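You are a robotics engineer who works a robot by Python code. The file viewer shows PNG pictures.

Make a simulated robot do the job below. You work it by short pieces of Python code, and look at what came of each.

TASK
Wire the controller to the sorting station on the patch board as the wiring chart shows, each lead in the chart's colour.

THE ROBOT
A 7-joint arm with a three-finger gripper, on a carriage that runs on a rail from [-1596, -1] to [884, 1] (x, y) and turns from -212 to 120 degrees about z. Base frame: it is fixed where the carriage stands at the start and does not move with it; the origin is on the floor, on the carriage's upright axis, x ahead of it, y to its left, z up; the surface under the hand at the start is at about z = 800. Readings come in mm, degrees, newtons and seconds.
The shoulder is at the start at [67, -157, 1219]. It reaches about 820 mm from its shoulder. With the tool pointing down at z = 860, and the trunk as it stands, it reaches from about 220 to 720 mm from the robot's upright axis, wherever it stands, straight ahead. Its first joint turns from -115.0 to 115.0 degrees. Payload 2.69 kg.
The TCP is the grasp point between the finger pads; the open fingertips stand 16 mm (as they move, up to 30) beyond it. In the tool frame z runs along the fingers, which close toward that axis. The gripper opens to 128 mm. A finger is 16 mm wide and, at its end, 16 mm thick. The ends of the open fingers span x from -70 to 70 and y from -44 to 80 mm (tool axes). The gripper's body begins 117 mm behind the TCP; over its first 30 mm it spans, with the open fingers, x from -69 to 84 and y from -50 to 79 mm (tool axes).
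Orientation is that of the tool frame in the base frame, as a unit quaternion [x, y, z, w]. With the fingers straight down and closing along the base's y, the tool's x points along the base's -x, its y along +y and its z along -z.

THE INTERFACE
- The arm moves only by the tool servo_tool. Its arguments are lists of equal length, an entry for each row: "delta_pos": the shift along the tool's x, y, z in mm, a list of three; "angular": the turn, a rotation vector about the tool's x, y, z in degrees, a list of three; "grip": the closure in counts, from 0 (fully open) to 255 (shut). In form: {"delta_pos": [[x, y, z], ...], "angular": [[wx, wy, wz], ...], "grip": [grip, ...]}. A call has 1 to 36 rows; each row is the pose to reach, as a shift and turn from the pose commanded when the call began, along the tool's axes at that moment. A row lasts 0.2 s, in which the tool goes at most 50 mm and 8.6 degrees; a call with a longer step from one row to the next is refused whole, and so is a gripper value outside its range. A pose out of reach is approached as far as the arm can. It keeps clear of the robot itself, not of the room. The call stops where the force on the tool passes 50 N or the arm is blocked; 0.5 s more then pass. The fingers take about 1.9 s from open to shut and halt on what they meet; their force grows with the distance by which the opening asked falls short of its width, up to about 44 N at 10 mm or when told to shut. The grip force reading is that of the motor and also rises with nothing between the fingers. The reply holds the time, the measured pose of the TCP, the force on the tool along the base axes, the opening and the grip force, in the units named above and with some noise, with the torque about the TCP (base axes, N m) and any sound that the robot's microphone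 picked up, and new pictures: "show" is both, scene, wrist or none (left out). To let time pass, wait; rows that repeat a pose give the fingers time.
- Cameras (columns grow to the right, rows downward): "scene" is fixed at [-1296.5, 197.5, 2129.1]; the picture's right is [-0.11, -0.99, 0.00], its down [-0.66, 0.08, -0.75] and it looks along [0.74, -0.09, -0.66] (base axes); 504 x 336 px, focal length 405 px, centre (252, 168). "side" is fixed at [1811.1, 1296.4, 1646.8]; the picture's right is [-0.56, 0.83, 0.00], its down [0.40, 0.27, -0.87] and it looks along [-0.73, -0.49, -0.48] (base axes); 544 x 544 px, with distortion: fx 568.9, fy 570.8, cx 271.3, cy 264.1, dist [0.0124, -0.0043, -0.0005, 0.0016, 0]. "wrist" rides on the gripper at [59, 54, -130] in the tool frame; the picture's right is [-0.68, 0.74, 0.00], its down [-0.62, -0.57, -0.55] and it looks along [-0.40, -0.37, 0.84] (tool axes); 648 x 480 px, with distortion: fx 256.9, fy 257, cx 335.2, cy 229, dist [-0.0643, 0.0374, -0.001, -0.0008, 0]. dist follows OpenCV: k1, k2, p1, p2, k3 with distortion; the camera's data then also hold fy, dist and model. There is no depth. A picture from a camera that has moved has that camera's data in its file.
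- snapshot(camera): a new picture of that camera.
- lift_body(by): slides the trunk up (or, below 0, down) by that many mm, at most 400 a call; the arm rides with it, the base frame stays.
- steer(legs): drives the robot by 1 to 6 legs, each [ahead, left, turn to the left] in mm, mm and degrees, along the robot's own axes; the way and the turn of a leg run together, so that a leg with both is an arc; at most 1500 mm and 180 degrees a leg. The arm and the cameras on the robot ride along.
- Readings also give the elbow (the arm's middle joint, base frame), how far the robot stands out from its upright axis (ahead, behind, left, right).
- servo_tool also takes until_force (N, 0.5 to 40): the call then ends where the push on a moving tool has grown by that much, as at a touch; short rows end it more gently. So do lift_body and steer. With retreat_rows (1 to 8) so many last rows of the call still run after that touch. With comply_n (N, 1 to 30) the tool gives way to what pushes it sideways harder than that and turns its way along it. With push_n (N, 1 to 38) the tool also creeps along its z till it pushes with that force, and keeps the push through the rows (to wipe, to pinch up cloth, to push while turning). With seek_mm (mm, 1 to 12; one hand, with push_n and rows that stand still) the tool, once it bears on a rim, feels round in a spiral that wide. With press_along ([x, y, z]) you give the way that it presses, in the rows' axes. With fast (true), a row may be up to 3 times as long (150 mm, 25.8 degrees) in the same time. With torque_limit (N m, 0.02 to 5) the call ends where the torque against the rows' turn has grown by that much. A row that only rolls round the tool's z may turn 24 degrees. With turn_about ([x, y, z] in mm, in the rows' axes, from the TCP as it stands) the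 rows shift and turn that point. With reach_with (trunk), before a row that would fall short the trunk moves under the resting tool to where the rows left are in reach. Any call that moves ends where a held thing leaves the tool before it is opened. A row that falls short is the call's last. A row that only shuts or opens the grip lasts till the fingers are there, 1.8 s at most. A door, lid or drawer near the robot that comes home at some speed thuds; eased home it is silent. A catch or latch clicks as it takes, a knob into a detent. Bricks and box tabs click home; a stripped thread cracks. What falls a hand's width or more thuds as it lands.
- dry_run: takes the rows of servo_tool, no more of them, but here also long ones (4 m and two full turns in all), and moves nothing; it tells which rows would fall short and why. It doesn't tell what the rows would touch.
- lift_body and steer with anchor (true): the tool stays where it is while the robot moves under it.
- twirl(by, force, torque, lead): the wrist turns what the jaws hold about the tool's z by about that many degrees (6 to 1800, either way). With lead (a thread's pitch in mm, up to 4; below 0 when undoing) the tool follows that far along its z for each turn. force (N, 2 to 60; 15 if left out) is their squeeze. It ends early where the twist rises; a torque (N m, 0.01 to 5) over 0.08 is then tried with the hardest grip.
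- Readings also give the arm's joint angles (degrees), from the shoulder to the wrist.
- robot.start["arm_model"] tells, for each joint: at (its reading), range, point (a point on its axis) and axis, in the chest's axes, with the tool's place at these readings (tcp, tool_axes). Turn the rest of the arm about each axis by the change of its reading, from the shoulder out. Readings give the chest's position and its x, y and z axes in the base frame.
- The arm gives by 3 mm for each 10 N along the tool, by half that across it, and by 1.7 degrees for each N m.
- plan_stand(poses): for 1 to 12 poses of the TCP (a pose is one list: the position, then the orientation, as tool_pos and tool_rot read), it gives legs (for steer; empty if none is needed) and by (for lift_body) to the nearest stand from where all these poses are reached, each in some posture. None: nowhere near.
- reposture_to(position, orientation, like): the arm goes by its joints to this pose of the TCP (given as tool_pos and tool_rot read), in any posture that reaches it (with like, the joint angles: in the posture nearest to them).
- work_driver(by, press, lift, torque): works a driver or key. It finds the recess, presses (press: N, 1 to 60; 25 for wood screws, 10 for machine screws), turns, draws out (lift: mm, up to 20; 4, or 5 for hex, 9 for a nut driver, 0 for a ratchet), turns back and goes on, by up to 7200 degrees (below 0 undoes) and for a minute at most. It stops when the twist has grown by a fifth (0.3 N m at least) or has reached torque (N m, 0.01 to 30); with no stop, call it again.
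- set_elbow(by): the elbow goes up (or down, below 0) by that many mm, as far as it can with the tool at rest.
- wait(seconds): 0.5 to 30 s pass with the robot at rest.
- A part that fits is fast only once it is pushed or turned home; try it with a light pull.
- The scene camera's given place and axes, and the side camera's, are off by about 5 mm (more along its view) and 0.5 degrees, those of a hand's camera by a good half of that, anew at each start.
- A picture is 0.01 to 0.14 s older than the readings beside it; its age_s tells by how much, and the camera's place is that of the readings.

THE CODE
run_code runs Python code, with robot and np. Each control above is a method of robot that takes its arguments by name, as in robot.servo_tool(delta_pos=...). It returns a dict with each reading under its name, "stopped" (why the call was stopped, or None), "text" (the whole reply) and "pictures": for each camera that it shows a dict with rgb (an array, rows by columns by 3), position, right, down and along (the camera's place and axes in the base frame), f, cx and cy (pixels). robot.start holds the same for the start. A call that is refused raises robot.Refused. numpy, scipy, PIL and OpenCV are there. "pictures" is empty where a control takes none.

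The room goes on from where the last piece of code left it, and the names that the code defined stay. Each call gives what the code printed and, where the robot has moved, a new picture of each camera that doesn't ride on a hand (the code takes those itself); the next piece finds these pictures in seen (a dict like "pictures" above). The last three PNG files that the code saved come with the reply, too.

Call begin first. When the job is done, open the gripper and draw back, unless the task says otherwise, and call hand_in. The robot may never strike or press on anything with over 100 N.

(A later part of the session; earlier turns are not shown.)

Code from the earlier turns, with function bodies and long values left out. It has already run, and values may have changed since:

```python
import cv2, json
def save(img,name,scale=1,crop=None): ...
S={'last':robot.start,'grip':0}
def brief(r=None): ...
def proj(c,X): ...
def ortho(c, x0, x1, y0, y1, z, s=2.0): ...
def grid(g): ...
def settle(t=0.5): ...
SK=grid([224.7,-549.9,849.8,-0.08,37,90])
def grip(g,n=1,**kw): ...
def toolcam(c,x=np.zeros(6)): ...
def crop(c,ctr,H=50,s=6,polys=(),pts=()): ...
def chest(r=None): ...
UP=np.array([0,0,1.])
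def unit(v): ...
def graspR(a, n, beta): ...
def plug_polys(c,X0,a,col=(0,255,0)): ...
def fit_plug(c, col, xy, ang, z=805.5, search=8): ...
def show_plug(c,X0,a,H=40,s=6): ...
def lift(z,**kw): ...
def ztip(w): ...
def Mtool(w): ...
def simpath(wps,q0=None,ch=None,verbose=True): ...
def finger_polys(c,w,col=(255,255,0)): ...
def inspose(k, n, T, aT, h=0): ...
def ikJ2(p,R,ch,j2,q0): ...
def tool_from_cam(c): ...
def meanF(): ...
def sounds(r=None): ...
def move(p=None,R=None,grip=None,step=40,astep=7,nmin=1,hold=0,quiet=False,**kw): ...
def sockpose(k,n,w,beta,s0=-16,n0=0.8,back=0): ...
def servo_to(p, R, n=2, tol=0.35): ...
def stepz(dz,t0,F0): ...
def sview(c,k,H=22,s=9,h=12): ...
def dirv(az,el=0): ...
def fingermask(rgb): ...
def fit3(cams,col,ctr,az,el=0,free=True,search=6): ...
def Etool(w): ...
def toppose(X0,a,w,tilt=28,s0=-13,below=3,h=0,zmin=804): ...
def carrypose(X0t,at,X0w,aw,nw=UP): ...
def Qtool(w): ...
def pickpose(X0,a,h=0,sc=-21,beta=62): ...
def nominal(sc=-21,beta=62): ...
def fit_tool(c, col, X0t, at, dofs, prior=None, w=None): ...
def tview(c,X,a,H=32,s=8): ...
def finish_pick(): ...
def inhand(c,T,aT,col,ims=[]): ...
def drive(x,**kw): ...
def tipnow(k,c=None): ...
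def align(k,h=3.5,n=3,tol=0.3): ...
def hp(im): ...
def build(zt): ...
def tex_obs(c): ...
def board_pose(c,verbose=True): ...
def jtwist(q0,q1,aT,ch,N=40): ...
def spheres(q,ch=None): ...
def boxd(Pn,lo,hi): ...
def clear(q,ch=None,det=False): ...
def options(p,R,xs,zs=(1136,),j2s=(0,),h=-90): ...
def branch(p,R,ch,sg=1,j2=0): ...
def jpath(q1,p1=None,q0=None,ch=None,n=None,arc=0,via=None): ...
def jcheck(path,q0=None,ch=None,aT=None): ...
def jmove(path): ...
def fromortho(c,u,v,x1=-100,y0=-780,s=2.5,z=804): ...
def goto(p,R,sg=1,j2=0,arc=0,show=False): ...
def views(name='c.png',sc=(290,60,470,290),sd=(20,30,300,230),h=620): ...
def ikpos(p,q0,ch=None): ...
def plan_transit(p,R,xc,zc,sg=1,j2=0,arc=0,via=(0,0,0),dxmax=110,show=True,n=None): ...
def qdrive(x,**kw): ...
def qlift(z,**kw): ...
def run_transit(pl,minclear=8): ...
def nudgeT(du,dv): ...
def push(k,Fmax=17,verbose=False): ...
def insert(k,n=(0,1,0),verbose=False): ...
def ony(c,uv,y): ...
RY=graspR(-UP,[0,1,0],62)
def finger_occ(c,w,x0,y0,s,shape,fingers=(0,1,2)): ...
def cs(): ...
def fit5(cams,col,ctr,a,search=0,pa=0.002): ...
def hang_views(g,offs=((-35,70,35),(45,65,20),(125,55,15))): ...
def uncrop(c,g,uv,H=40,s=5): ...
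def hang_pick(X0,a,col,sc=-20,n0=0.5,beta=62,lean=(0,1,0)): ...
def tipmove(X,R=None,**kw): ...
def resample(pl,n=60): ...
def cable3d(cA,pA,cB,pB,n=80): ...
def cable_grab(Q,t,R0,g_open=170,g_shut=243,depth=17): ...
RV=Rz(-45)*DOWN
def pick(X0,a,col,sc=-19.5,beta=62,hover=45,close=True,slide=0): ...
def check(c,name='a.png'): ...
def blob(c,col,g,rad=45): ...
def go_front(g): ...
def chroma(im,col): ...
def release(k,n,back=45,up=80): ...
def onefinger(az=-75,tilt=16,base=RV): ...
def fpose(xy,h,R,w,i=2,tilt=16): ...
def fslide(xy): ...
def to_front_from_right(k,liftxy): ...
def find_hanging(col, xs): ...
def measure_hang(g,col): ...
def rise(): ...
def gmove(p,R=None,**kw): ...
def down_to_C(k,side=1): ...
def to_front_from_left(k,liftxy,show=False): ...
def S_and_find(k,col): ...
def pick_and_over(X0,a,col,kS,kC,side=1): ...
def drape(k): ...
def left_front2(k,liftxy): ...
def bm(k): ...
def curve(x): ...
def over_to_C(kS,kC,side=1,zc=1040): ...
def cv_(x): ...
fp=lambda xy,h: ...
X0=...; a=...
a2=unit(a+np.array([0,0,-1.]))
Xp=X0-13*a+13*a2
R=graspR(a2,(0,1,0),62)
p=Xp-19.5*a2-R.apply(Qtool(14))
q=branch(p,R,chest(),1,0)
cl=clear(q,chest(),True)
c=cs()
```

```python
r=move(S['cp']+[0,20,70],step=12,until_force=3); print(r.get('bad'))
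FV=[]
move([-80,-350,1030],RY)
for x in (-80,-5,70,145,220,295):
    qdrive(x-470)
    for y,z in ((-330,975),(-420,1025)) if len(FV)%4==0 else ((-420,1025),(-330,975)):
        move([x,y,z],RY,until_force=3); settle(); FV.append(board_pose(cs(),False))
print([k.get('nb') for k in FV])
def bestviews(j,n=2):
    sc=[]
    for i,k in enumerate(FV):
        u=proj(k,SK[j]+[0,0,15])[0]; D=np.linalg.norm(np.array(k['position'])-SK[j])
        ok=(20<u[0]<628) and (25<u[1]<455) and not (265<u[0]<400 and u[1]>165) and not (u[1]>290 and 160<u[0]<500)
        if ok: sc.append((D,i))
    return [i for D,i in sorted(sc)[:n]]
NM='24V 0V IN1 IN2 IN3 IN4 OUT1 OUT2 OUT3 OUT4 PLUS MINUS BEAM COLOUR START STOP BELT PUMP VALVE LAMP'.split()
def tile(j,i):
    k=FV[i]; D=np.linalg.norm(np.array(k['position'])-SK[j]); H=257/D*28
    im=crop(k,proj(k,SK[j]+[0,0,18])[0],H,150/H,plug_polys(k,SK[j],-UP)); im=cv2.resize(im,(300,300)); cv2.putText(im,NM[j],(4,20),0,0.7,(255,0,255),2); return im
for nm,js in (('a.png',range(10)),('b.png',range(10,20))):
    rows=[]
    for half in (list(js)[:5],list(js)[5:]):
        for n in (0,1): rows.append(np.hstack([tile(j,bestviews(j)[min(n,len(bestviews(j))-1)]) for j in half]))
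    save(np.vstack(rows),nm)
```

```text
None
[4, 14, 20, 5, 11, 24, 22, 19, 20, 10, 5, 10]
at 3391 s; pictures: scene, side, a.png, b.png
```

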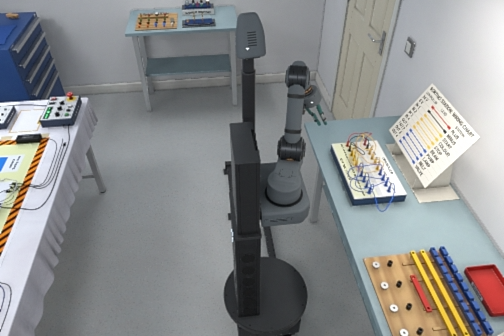

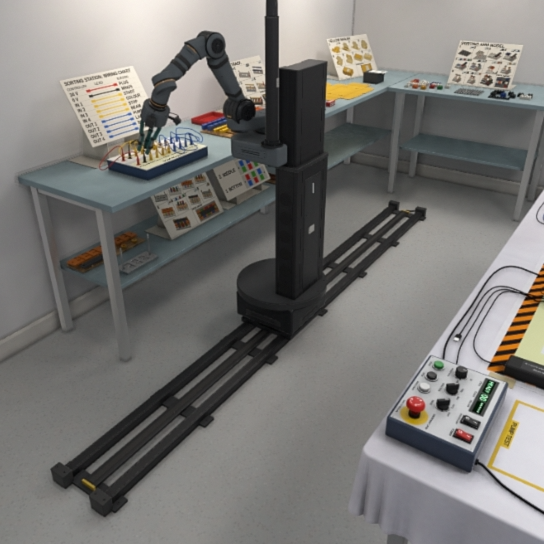

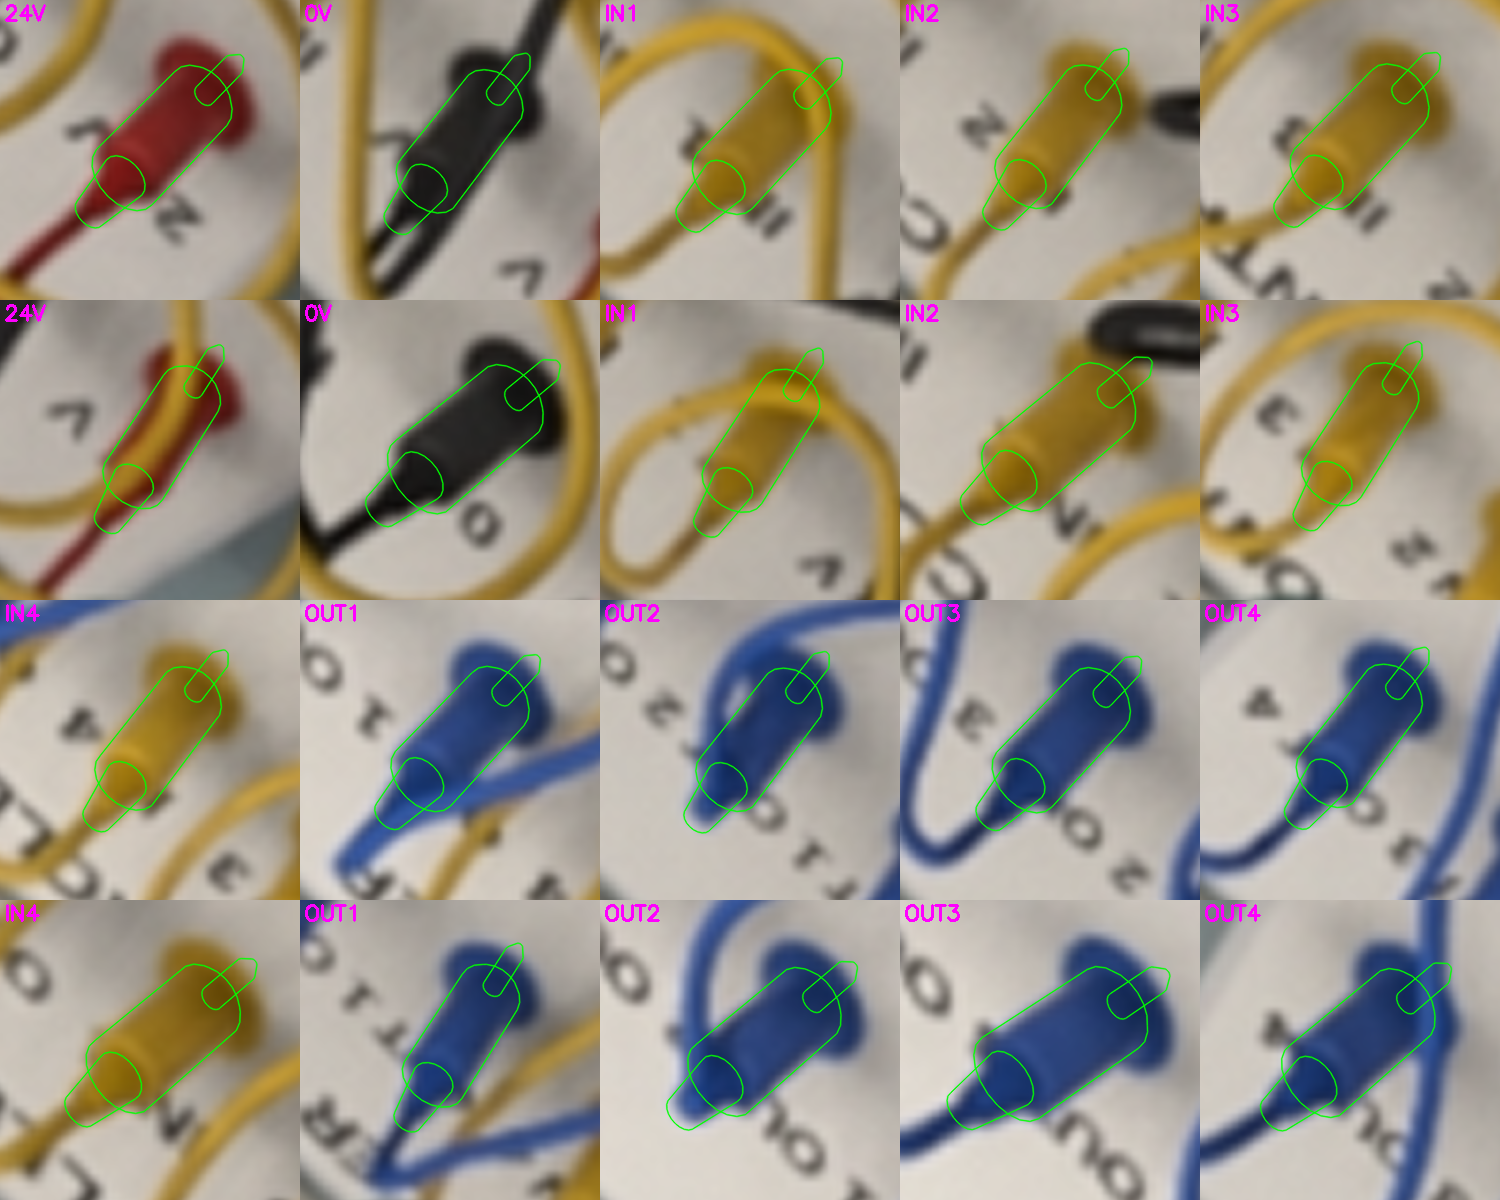

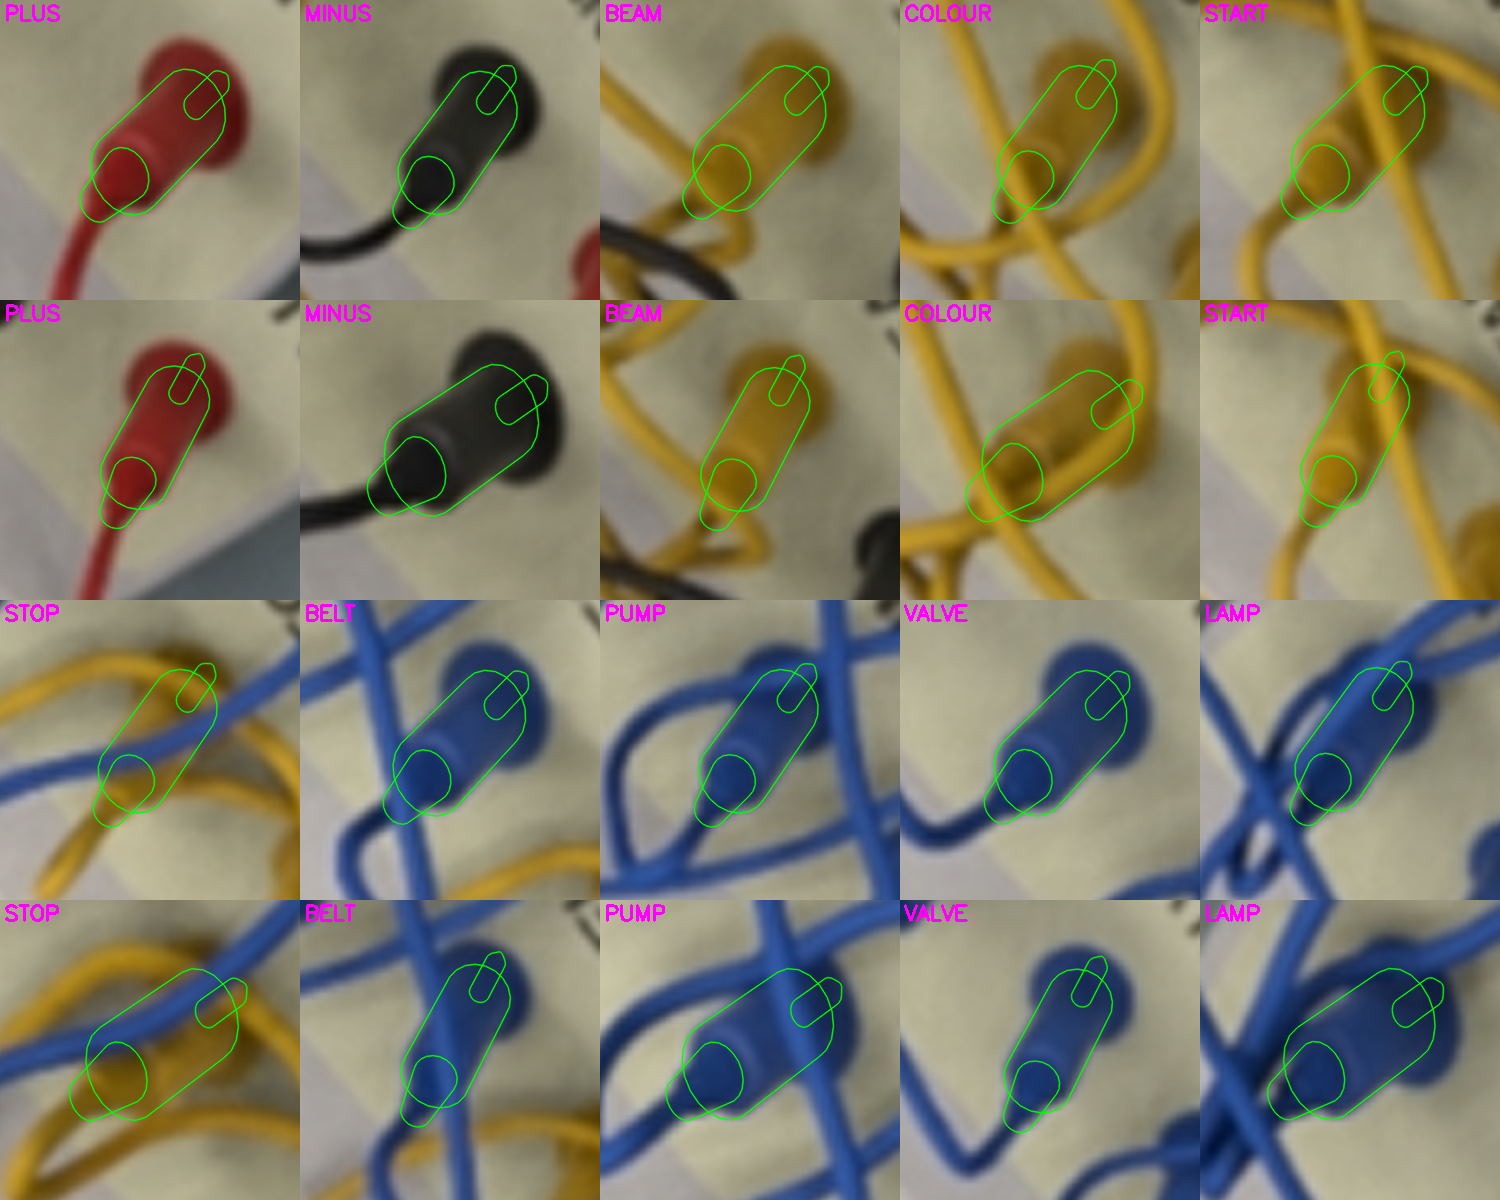

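```python
move([250,-330,1080],RY,until_force=4)
pl=plan_transit(np.array([60,-400,1120.]),RV,-300,1136,dxmax=200,show=False); print(pl['worst'],pl['lo']); run_transit(pl)
grip(0); settle(); c=cs()
im=cv2.resize(c['rgb'][::-1,::-1],(1296,960),interpolation=cv2.INTER_CUBIC); save(im,'a.png')
save(ortho(c,-220,350,-660,-360,855,2.6),'b.png')
move([60,-220,1150],RV,grip=0); settle(2); brief()
views('c.png',sd=(10,40,300,240),sc=(290,70,504,336),h=620)
```

```text
286.0344803894554 1042.1778494335676
t 3409.2 pos [59.6, -221.6, 1151.2] q [0.385, 0.923, 0.0, 0.0] F [-0.1, -0.5, 0.4] w 128.2 gf 0.2 J [-63.5, -3.7, -6.6, 103.7, -30.8, 99.9, -8.1] stop None
at 3409 s; pictures: scene, side, a.png, b.png, c.png
```

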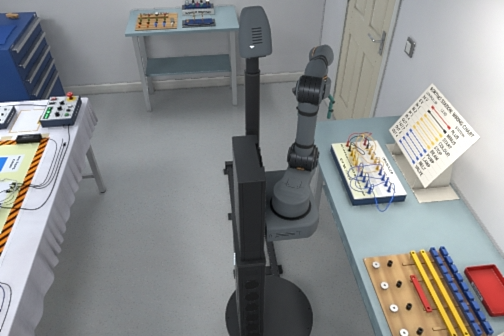

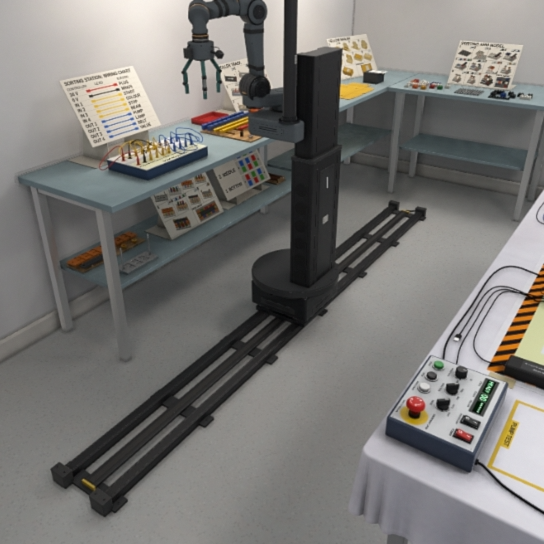

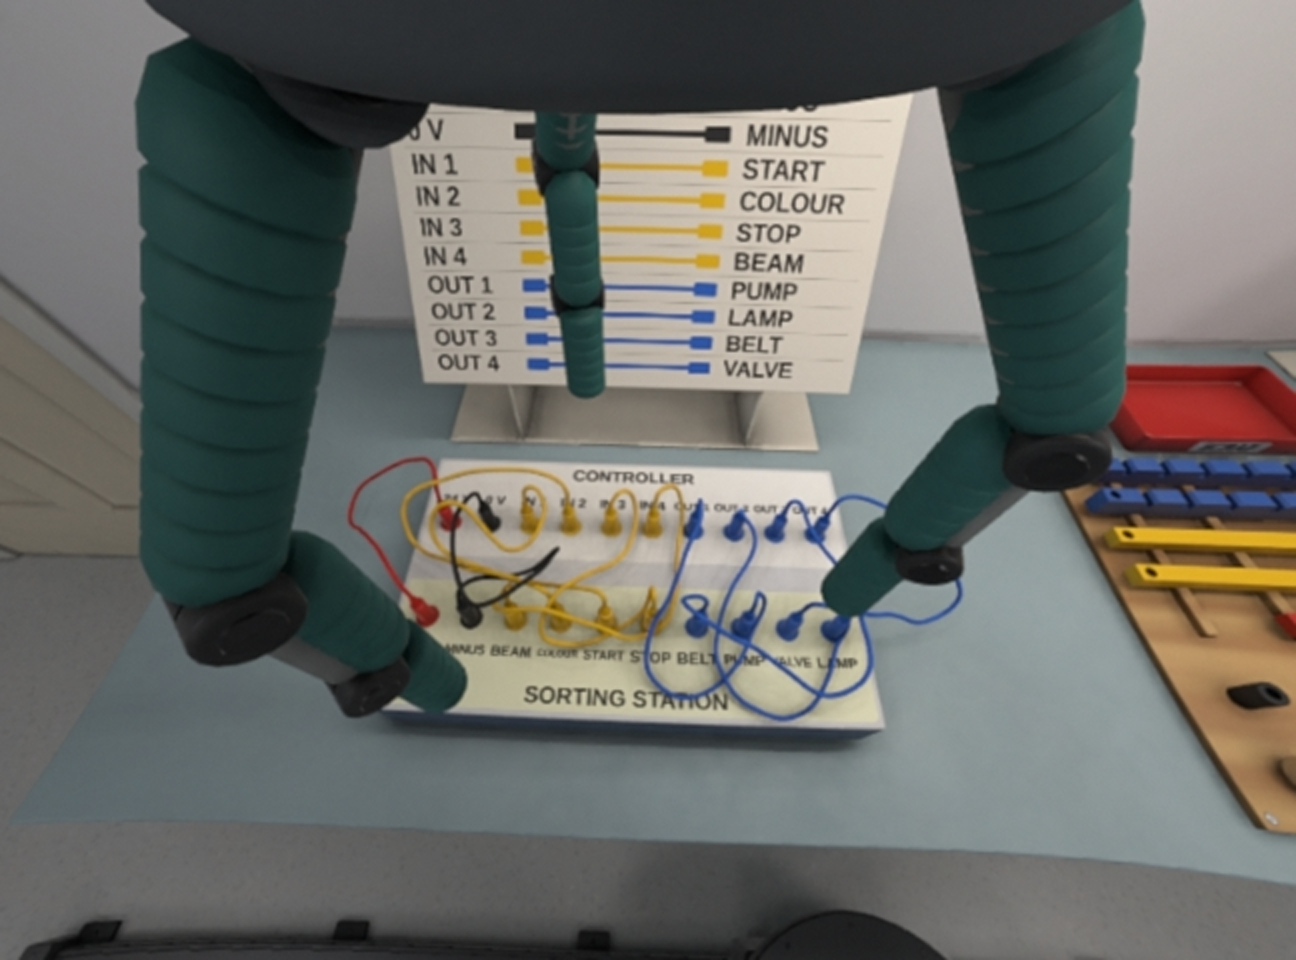

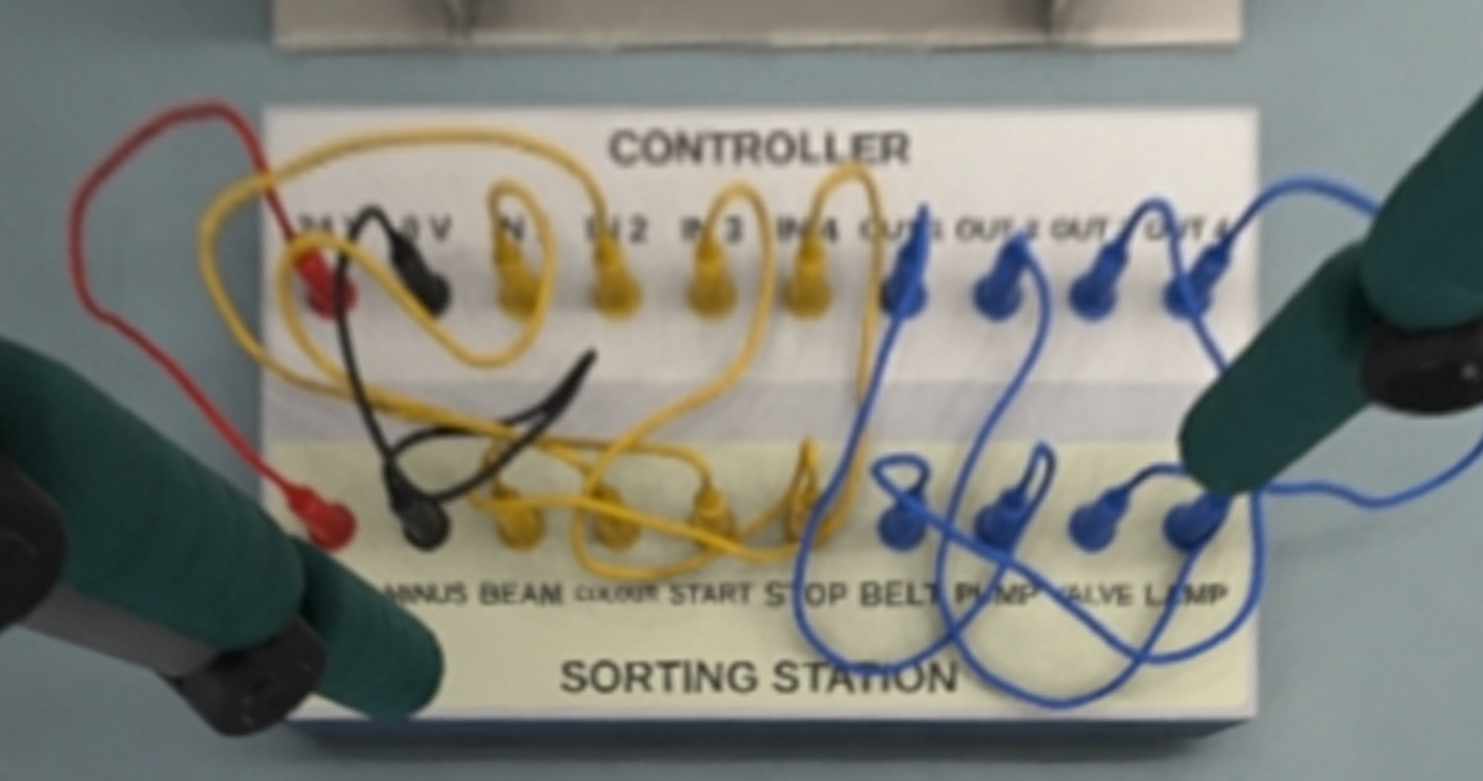

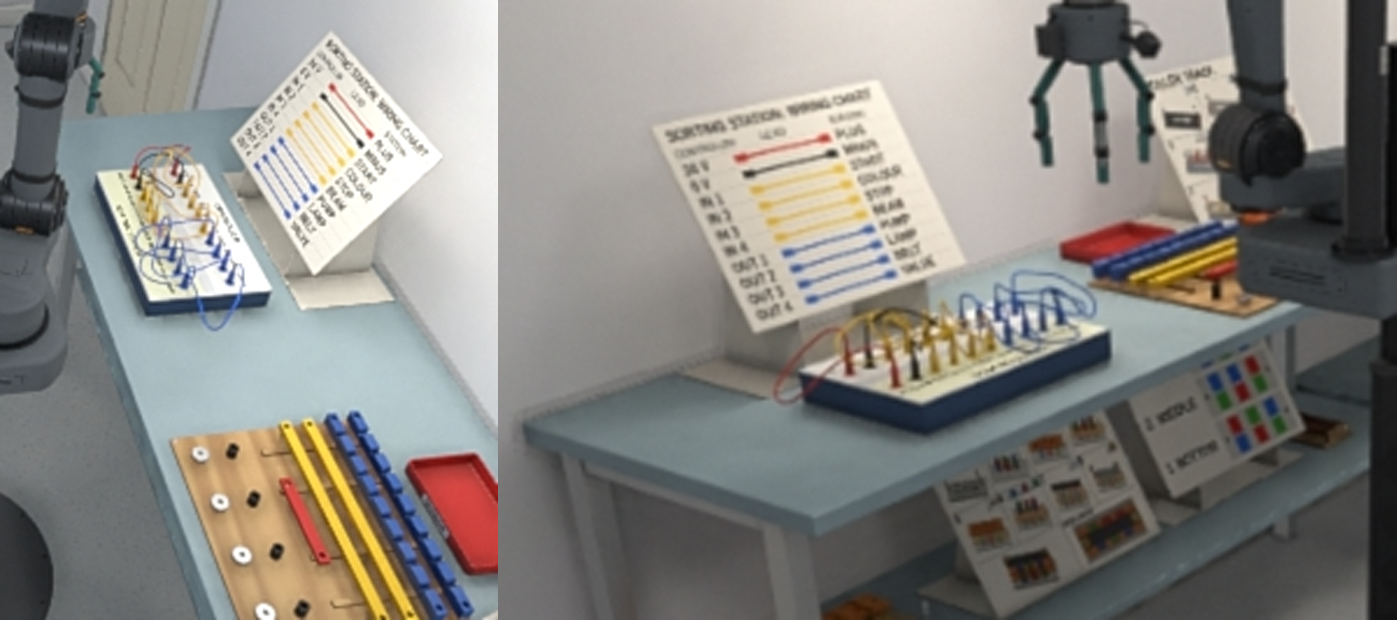

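Request:
hand_in()

```text
Handed in.
```

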